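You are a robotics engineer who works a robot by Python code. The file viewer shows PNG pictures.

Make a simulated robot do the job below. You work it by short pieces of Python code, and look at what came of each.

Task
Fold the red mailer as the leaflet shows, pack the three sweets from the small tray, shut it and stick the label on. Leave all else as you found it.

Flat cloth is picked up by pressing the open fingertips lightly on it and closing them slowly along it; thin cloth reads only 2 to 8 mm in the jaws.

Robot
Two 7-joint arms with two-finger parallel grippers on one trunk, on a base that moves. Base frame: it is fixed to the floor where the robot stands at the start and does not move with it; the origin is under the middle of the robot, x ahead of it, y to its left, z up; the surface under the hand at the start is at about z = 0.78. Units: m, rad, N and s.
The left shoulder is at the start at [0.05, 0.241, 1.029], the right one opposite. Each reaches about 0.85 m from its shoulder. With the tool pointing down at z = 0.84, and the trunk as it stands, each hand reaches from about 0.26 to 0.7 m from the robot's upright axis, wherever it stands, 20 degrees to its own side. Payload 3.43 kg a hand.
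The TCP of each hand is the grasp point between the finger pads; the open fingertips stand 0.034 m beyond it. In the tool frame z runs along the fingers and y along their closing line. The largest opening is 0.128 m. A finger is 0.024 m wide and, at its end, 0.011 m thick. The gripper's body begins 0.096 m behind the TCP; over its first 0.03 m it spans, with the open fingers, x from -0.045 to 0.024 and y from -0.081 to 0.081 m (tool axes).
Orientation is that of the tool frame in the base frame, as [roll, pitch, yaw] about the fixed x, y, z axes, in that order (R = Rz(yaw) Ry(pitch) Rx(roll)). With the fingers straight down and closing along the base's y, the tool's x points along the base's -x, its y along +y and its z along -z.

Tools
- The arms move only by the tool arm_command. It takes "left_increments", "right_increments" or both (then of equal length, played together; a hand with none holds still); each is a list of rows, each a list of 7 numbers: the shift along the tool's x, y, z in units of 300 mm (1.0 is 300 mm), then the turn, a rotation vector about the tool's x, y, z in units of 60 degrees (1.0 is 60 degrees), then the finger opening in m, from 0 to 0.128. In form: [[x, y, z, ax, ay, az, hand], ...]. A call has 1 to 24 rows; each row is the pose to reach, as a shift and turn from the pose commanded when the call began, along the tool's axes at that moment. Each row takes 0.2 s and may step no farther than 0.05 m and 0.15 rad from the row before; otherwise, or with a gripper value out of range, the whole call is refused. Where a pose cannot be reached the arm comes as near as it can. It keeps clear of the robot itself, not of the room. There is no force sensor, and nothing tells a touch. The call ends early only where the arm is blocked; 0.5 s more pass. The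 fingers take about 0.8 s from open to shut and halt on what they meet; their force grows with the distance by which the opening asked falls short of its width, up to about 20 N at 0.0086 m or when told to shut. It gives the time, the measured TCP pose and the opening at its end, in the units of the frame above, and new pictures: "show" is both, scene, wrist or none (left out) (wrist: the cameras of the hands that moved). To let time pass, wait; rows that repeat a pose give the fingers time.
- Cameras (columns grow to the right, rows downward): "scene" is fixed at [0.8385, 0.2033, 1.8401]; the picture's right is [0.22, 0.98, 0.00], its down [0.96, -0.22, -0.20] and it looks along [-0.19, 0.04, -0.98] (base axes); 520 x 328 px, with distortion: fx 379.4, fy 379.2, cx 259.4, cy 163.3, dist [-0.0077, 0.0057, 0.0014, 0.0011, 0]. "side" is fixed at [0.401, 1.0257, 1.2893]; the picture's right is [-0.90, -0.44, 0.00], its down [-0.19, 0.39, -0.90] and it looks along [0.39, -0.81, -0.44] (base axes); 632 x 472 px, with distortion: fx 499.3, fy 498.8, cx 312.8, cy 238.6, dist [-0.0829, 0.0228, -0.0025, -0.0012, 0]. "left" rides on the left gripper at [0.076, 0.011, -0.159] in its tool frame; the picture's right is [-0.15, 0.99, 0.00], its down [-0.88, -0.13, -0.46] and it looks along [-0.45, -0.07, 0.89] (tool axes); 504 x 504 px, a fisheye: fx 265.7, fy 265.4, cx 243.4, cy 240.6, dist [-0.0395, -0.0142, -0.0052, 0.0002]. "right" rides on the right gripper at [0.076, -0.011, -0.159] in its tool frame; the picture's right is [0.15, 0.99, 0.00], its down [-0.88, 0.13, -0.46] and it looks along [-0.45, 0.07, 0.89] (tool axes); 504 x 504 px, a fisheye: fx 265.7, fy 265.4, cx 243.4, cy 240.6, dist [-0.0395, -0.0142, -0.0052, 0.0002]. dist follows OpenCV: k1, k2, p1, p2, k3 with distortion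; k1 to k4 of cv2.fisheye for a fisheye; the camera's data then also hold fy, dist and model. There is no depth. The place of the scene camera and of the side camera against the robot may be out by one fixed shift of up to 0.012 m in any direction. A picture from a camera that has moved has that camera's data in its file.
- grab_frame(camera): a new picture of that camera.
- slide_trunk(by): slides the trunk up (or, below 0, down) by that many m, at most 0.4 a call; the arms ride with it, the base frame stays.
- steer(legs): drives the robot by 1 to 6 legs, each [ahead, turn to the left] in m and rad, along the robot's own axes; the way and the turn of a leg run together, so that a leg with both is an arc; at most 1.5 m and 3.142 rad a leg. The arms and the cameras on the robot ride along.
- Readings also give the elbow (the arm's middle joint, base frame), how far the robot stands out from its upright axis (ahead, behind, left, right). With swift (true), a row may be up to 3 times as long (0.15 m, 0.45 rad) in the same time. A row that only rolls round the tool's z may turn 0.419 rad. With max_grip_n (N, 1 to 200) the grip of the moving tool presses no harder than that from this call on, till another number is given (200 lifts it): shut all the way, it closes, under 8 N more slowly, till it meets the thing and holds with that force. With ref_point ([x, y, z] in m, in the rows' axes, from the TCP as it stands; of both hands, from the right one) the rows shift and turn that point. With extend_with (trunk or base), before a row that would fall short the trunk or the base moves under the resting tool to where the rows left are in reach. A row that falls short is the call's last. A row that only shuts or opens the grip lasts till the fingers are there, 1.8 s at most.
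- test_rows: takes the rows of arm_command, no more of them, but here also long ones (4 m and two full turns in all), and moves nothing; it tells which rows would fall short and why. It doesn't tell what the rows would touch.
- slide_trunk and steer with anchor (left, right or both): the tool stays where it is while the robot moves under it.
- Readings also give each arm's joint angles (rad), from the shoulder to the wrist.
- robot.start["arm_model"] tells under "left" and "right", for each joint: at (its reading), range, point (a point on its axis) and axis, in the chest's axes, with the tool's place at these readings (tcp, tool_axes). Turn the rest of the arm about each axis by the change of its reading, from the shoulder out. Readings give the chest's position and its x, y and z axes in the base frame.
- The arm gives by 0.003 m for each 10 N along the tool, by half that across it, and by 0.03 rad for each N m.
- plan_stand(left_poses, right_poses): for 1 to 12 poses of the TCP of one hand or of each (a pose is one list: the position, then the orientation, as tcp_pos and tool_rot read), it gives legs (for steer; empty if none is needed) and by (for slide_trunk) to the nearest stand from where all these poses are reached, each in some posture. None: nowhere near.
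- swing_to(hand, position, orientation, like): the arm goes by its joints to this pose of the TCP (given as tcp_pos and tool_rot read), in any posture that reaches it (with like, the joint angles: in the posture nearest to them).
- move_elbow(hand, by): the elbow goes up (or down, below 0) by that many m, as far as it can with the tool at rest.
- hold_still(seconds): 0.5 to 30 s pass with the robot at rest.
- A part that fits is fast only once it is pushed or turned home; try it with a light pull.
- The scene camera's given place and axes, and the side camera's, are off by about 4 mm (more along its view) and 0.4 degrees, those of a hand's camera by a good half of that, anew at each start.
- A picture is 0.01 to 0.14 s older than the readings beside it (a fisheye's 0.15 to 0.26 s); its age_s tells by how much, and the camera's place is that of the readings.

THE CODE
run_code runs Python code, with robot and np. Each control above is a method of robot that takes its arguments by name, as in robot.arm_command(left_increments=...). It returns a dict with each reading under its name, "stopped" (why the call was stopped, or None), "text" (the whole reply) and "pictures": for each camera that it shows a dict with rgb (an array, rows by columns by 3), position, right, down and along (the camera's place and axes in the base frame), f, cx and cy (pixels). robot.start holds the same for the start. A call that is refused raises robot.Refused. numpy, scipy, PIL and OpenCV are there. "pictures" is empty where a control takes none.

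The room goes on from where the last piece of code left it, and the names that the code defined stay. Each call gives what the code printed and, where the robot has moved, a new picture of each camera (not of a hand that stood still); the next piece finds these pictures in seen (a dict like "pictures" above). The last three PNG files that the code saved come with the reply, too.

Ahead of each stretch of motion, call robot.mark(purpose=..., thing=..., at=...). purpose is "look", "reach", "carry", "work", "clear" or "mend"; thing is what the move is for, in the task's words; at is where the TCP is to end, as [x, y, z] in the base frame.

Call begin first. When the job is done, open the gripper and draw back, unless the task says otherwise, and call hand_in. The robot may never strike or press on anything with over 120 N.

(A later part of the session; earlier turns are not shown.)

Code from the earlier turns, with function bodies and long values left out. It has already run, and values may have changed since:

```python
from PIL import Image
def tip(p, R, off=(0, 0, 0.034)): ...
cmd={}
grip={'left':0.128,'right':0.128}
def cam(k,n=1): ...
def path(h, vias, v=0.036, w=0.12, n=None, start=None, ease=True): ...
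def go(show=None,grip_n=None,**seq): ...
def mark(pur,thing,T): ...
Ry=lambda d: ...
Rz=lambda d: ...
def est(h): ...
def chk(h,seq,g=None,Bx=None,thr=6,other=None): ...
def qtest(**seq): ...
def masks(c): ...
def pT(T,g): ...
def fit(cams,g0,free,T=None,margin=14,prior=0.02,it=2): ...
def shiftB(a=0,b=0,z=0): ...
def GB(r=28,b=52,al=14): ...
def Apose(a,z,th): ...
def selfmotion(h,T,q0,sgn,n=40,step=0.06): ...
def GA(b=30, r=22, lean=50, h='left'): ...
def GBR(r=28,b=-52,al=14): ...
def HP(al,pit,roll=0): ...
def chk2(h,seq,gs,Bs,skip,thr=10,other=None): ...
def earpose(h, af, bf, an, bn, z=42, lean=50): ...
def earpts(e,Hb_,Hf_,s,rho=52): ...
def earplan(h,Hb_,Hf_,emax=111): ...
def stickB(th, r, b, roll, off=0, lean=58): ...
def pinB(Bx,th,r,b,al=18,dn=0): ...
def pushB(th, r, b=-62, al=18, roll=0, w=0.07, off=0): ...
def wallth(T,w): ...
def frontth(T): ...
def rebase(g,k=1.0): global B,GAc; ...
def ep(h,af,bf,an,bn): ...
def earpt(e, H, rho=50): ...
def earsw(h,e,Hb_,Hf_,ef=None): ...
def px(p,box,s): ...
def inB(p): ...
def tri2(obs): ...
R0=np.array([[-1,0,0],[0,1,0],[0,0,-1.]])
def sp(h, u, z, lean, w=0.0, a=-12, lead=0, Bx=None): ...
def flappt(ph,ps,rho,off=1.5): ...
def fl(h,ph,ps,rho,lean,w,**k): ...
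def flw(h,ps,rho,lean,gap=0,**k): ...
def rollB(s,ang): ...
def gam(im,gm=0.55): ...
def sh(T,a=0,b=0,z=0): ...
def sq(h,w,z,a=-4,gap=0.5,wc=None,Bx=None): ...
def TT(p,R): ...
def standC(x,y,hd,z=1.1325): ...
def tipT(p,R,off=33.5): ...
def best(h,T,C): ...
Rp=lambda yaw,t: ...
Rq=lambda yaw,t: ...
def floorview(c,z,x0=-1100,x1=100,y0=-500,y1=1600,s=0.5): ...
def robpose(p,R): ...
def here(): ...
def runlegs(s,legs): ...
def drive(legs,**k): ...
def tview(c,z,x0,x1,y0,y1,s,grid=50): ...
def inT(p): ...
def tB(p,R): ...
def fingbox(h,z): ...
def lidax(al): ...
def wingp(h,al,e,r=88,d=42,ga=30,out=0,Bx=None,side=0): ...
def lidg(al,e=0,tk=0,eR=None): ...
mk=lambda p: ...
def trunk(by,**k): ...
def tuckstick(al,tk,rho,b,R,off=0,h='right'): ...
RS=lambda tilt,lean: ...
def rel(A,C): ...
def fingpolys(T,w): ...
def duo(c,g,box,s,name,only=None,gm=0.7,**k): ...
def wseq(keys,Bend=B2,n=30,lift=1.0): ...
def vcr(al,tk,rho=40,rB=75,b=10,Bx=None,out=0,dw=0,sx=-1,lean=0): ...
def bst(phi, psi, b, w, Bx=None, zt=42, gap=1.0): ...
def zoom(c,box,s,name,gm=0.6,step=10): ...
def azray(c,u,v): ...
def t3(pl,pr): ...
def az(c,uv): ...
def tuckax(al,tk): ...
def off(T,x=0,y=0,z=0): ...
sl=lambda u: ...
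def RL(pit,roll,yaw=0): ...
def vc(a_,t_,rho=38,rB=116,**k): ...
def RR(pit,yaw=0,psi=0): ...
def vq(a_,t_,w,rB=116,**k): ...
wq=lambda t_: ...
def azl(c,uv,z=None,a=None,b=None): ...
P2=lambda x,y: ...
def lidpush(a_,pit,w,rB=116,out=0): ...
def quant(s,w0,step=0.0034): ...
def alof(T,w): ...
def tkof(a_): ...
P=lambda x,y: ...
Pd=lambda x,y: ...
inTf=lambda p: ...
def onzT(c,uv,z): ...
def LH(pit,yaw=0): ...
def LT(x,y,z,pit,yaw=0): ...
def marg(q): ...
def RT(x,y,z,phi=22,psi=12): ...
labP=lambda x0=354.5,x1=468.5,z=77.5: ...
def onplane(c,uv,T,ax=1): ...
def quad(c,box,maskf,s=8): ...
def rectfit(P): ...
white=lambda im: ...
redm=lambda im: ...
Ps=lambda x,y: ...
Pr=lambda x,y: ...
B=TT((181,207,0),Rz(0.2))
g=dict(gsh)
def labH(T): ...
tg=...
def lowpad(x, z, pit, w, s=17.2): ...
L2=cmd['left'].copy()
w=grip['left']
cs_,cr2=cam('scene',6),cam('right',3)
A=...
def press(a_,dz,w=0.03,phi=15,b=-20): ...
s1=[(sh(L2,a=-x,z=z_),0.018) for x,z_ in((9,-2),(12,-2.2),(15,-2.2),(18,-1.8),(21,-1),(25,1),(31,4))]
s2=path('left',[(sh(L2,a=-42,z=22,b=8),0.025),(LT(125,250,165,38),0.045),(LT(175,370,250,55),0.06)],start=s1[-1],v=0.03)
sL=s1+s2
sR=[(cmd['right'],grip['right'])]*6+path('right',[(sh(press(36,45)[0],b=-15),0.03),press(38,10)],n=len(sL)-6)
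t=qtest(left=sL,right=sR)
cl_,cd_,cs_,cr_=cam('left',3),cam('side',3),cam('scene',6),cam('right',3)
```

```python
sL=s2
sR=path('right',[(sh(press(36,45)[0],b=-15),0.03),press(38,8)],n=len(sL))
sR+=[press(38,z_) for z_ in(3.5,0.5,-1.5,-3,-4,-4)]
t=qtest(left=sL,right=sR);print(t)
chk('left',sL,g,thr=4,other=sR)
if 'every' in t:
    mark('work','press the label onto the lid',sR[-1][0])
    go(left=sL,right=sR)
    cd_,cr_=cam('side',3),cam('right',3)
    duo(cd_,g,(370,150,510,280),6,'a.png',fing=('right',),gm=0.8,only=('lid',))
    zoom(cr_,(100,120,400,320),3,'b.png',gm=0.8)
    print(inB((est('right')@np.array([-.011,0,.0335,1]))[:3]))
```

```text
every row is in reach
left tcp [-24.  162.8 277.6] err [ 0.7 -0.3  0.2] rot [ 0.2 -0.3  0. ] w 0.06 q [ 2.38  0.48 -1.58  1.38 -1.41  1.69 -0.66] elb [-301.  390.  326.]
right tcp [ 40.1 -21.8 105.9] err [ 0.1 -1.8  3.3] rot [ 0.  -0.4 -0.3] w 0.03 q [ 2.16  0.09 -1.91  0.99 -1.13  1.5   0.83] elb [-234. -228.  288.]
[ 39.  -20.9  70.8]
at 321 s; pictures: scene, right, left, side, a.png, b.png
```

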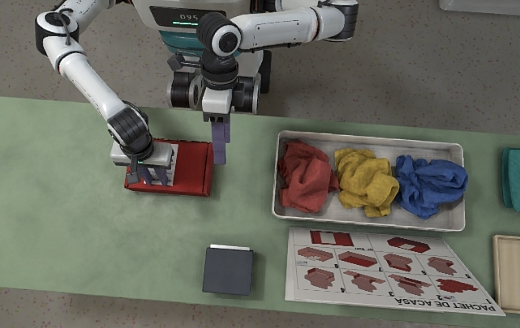

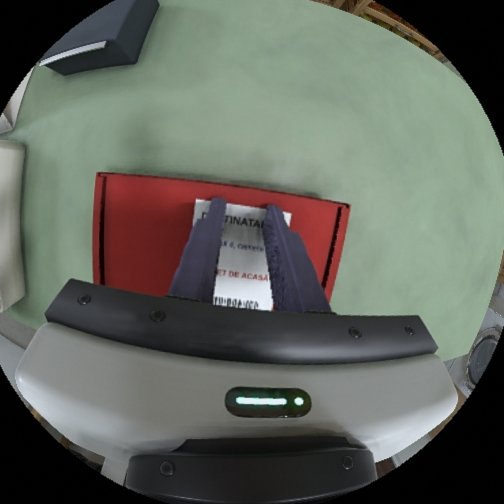

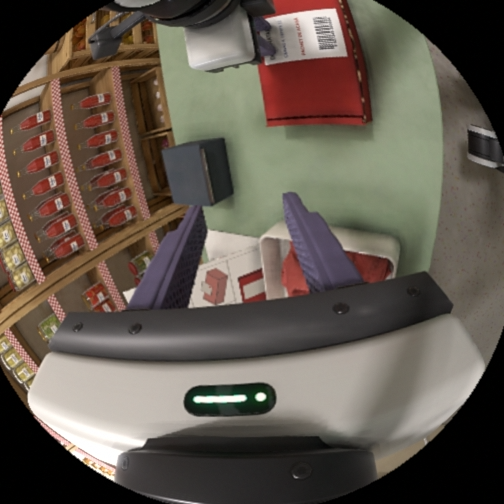

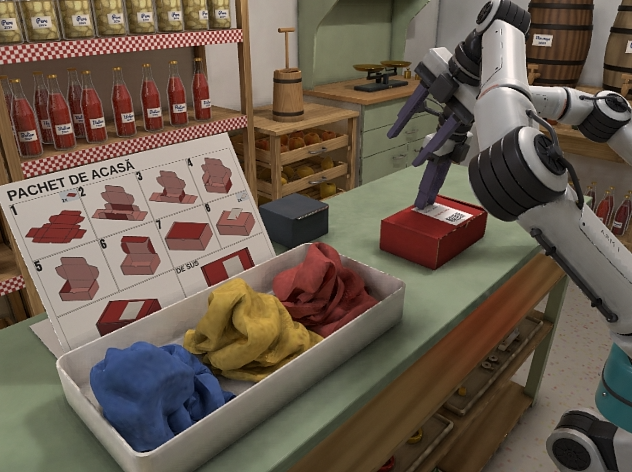

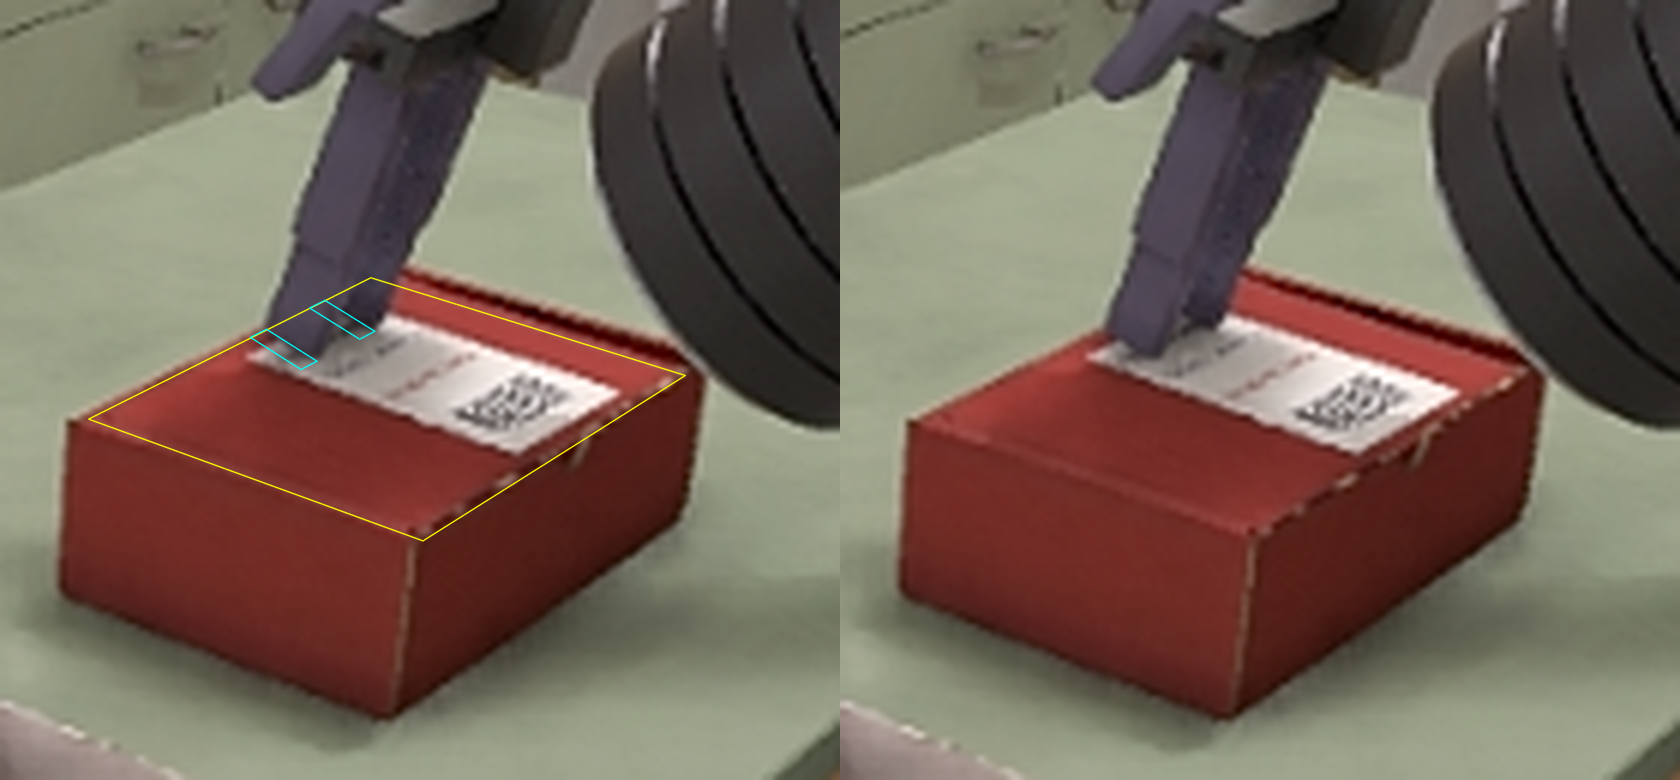

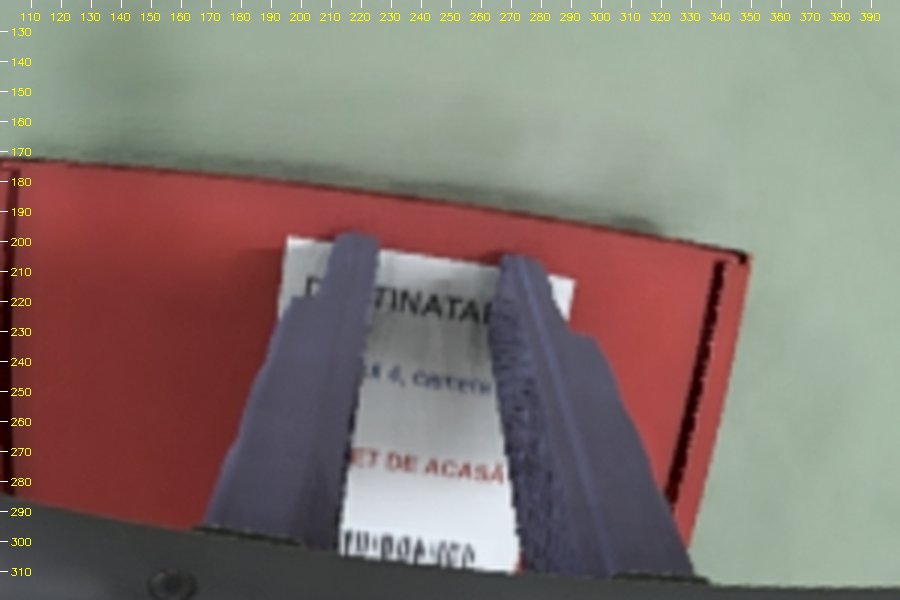

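```python
sR=[press(37,1),press(28,5),press(10,5),press(0,2),press(-1,-1.5),press(-1,-4),press(-1,-5.5),press(-1,-5.5),press(-1,-5.5)]
mark('work','press the label onto the lid',sR[-1][0])
go(right=sR)
print(inB((est('right')@np.array([-.011,0,.0335,1]))[:3]))
cd_=cam('side',3);zoom(cd_,(370,170,510,280),7,'a.png',gm=0.8)
```

```text
right tcp [ -0.5 -19.7 105.8] err [-1.4  0.3  5.4] rot [-0.  -0.2 -0.1] w 0.0299 q [ 2.22  0.18 -1.9   1.22 -1.13  1.48  0.96] elb [-249. -255.  301.]
[ -1.4 -20.   70.2]
at 323 s; pictures: scene, right, side, a.png
```

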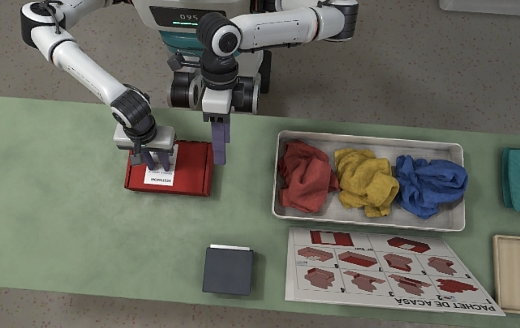

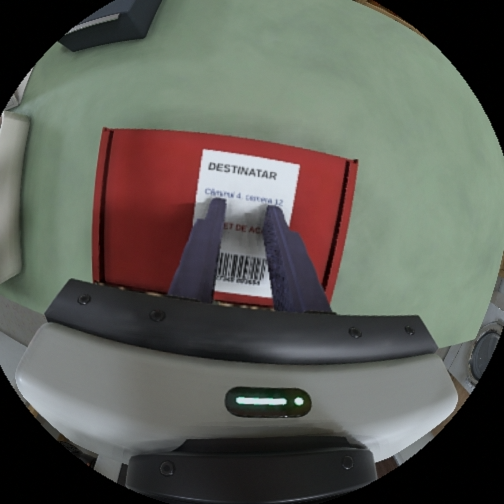

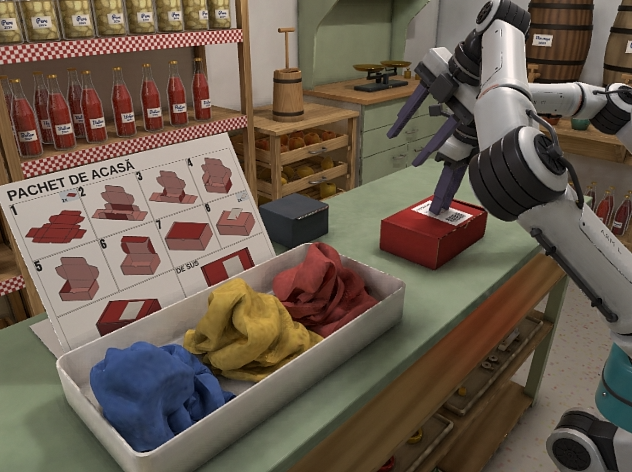

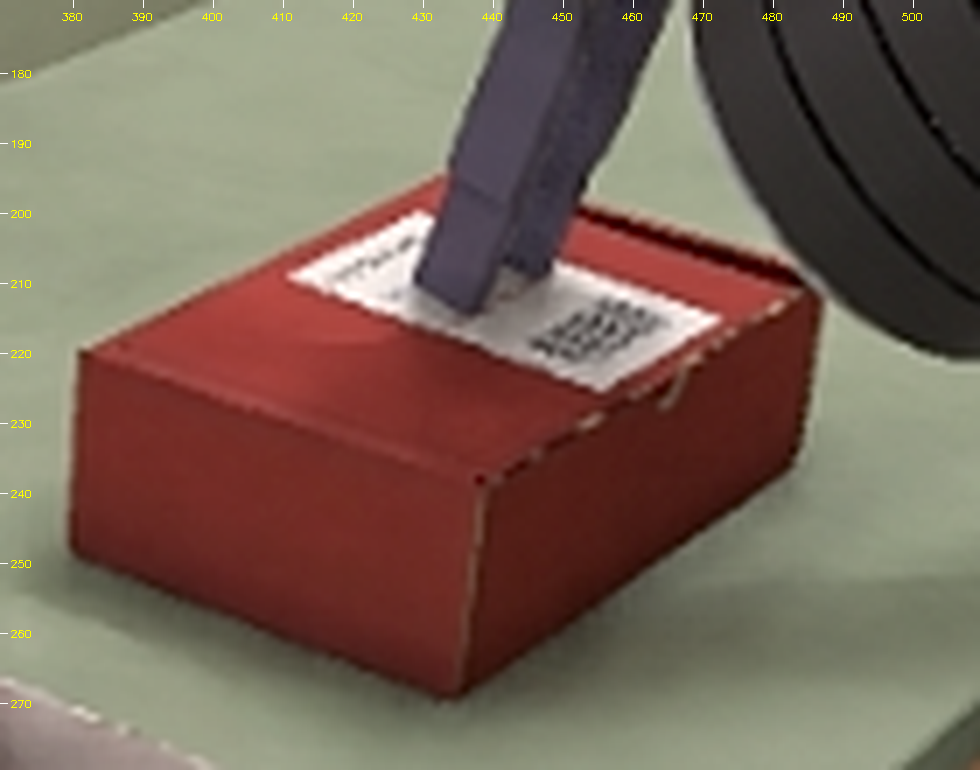

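```python
sR=[press(-2,0),press(-12,5),press(-33,5),press(-45,2),press(-46,-1.5),press(-46,-3.5),press(-46,-4.5),press(-46,-4.5),press(-46,-4.5)]
mark('work','press the label onto the lid',sR[-1][0])
go(right=sR)
print(inB((est('right')@np.array([-.011,0,.0335,1]))[:3]))
cr_=cam('right',3);zoom(cr_,(90,70,400,320),3,'b.png',gm=0.8)
END=RT(170,30,250,26,12)
sR=path('right',[(press(-47,10)[0],0.03),(sh(press(-48,60)[0],b=-15),0.04),(END,0.07)],v=0.03)
t=qtest(right=sR);print(t)
if 'every' in t:
    mark('clear','shut and labelled mailer',END)
    go(right=sR)
    cl_,cd_,cs_,cr_=cam('left',3),cam('side',6),cam('scene',6),cam('right',3)
    zoom(cd_,(370,170,510,280),7,'a.png',gm=0.8);zoom(cs_,(115,120,225,205),9,'c.png',gm=0.8)
```

```text
right tcp [-45.  -20.4 103. ] err [-1.  -0.4  2.4] rot [-0.  -0.1 -0.1] w 0.03 q [ 2.3   0.24 -1.9   1.43 -1.09  1.45  1.08] elb [-263. -274.  316.]
[-45.3 -19.6  67.7]
every row is in reach
right tcp [ -25.1 -182.2  280.4] err [0.9 1.7 0.9] rot [-0.2  0.1 -0.1] w 0.0704 q [ 2.46  0.61 -1.76  1.23 -1.09  1.63  0.63] elb [-327. -380.  322.]
at 327 s; pictures: scene, right, side, b.png, a.png, c.png
```

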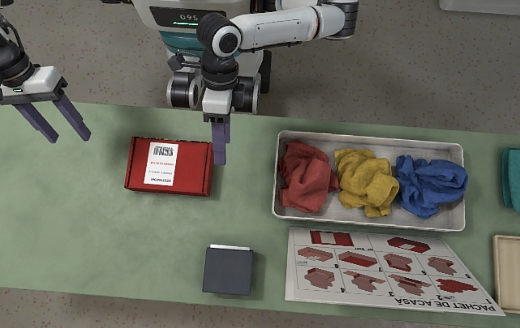

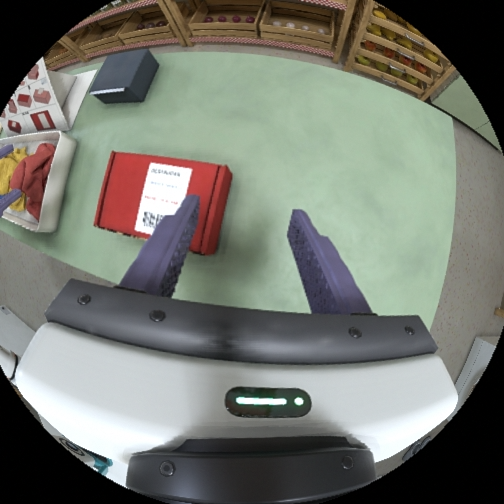

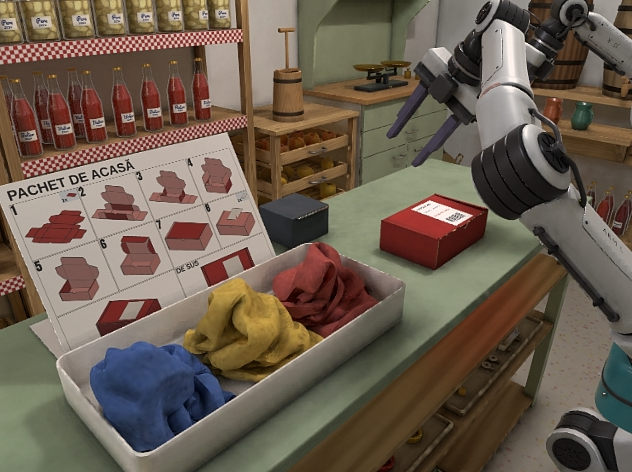

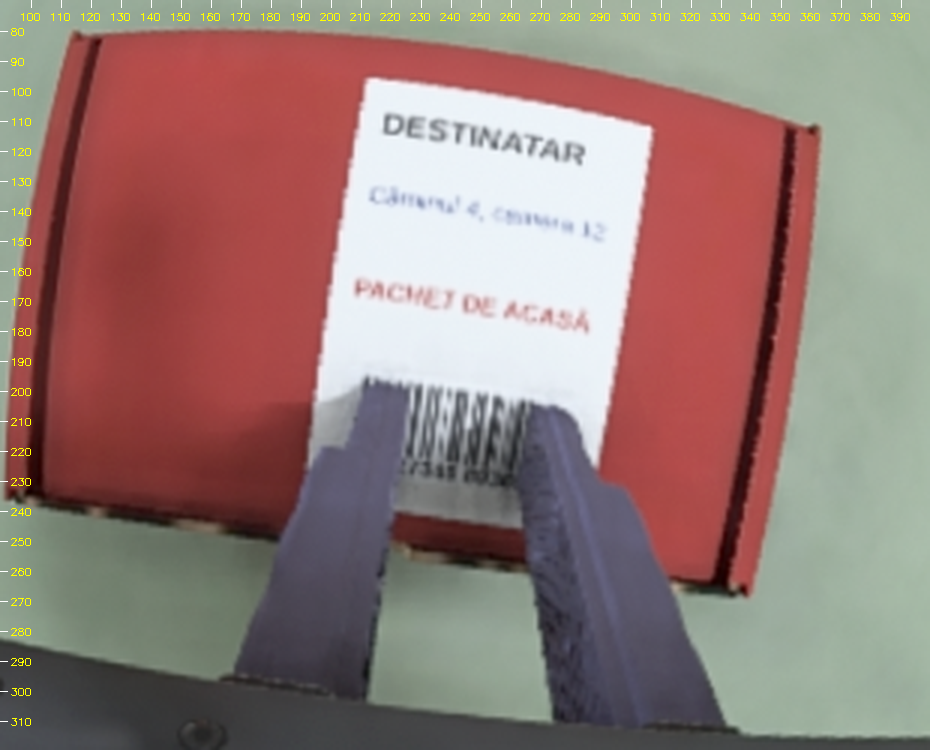

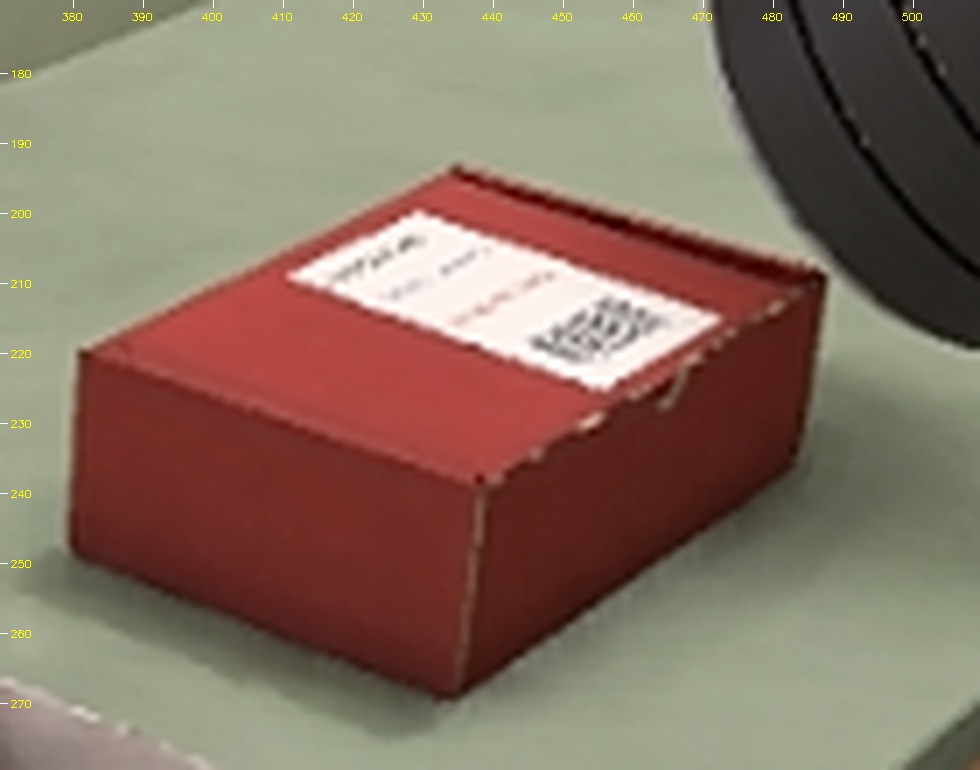

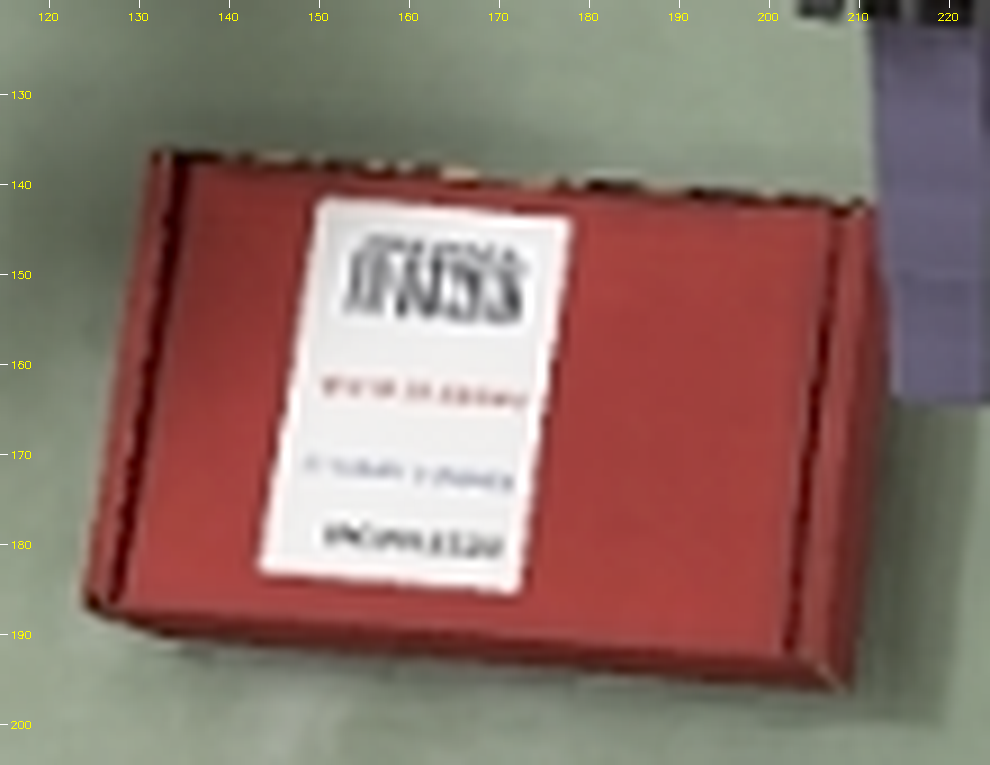

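```python
U=quad(cs_,(138,137,183,190),white);Pl=np.array([onzT(cs_,u,70.5)[:2] for u in U]);r=rectfit(Pl);print('label centre,size,angle',r,'offset from lid centre',r[0]-182.3,r[1]-207)
s0=robot.start['pictures']
A=np.vstack([s0['scene']['rgb'],cs_['rgb']]);Image.fromarray(A).resize((1040,1312),Image.LANCZOS).save('a.png')
A=np.hstack([s0['side']['rgb'],cd_['rgb']]);Image.fromarray(A).resize((1770,661),Image.LANCZOS).save('b.png')
```

```text
label centre,size,angle [179.5 187.6 113.   76.   -1.1] offset from lid centre -2.8000000000000114 -19.400000000000006
at 327 s; pictures: a.png, b.png
```

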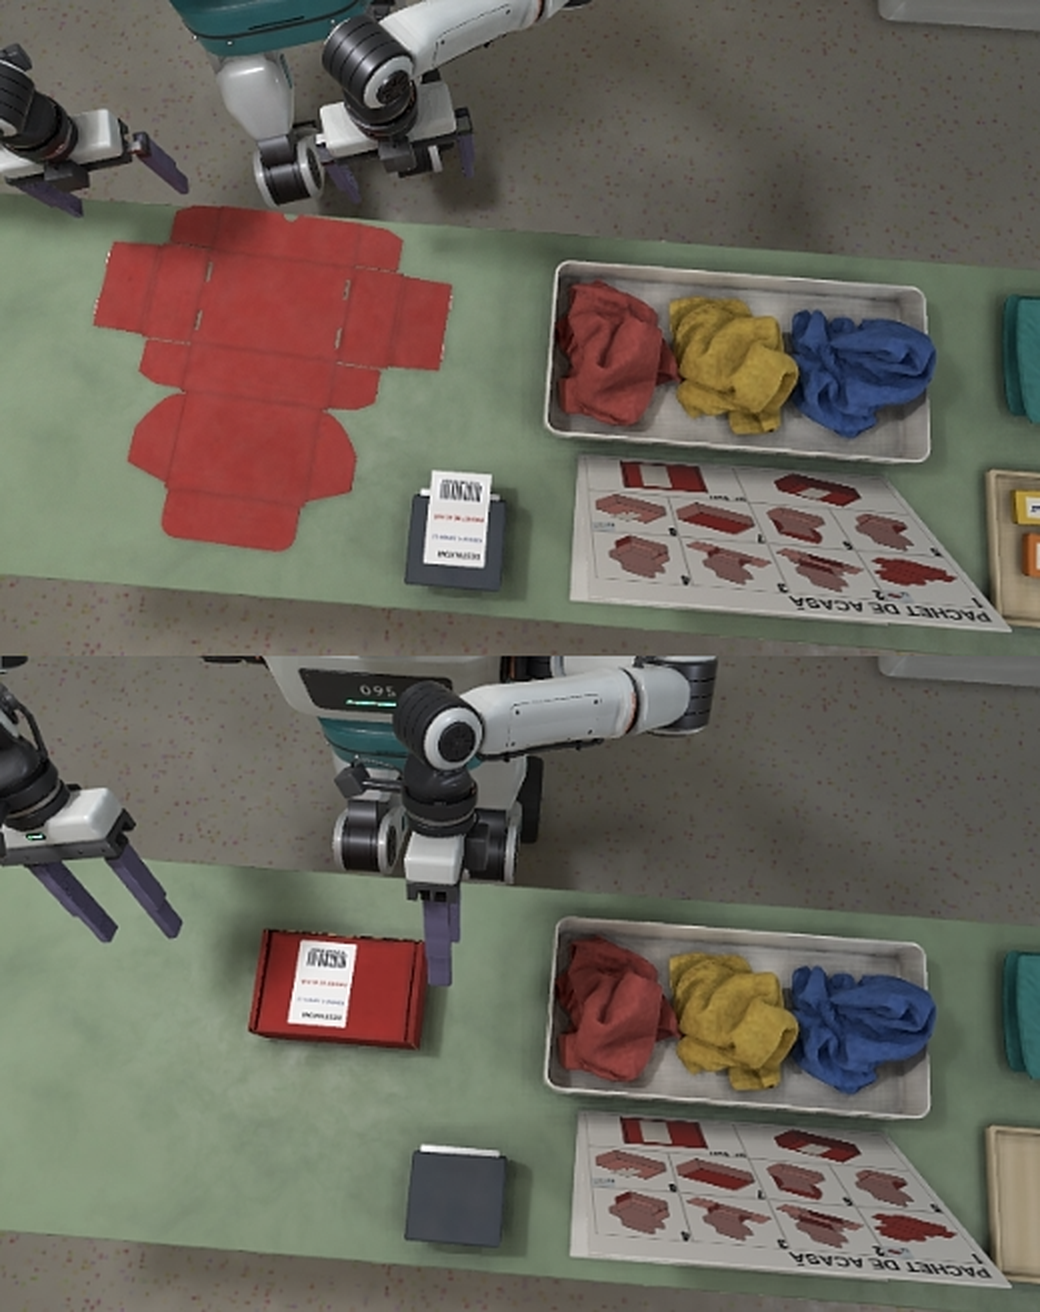

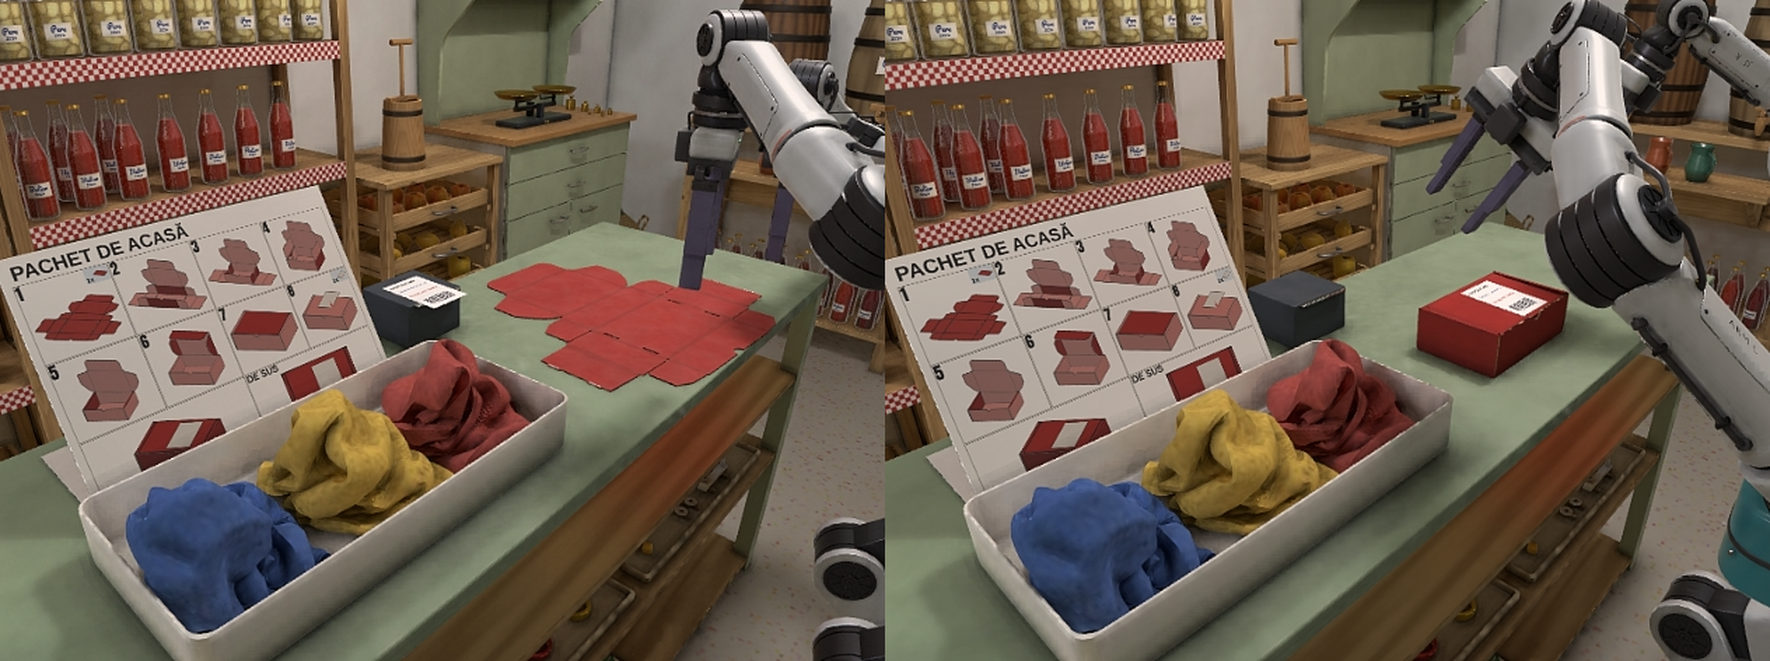

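Request:
hand_in()

```text
Handed in.
```

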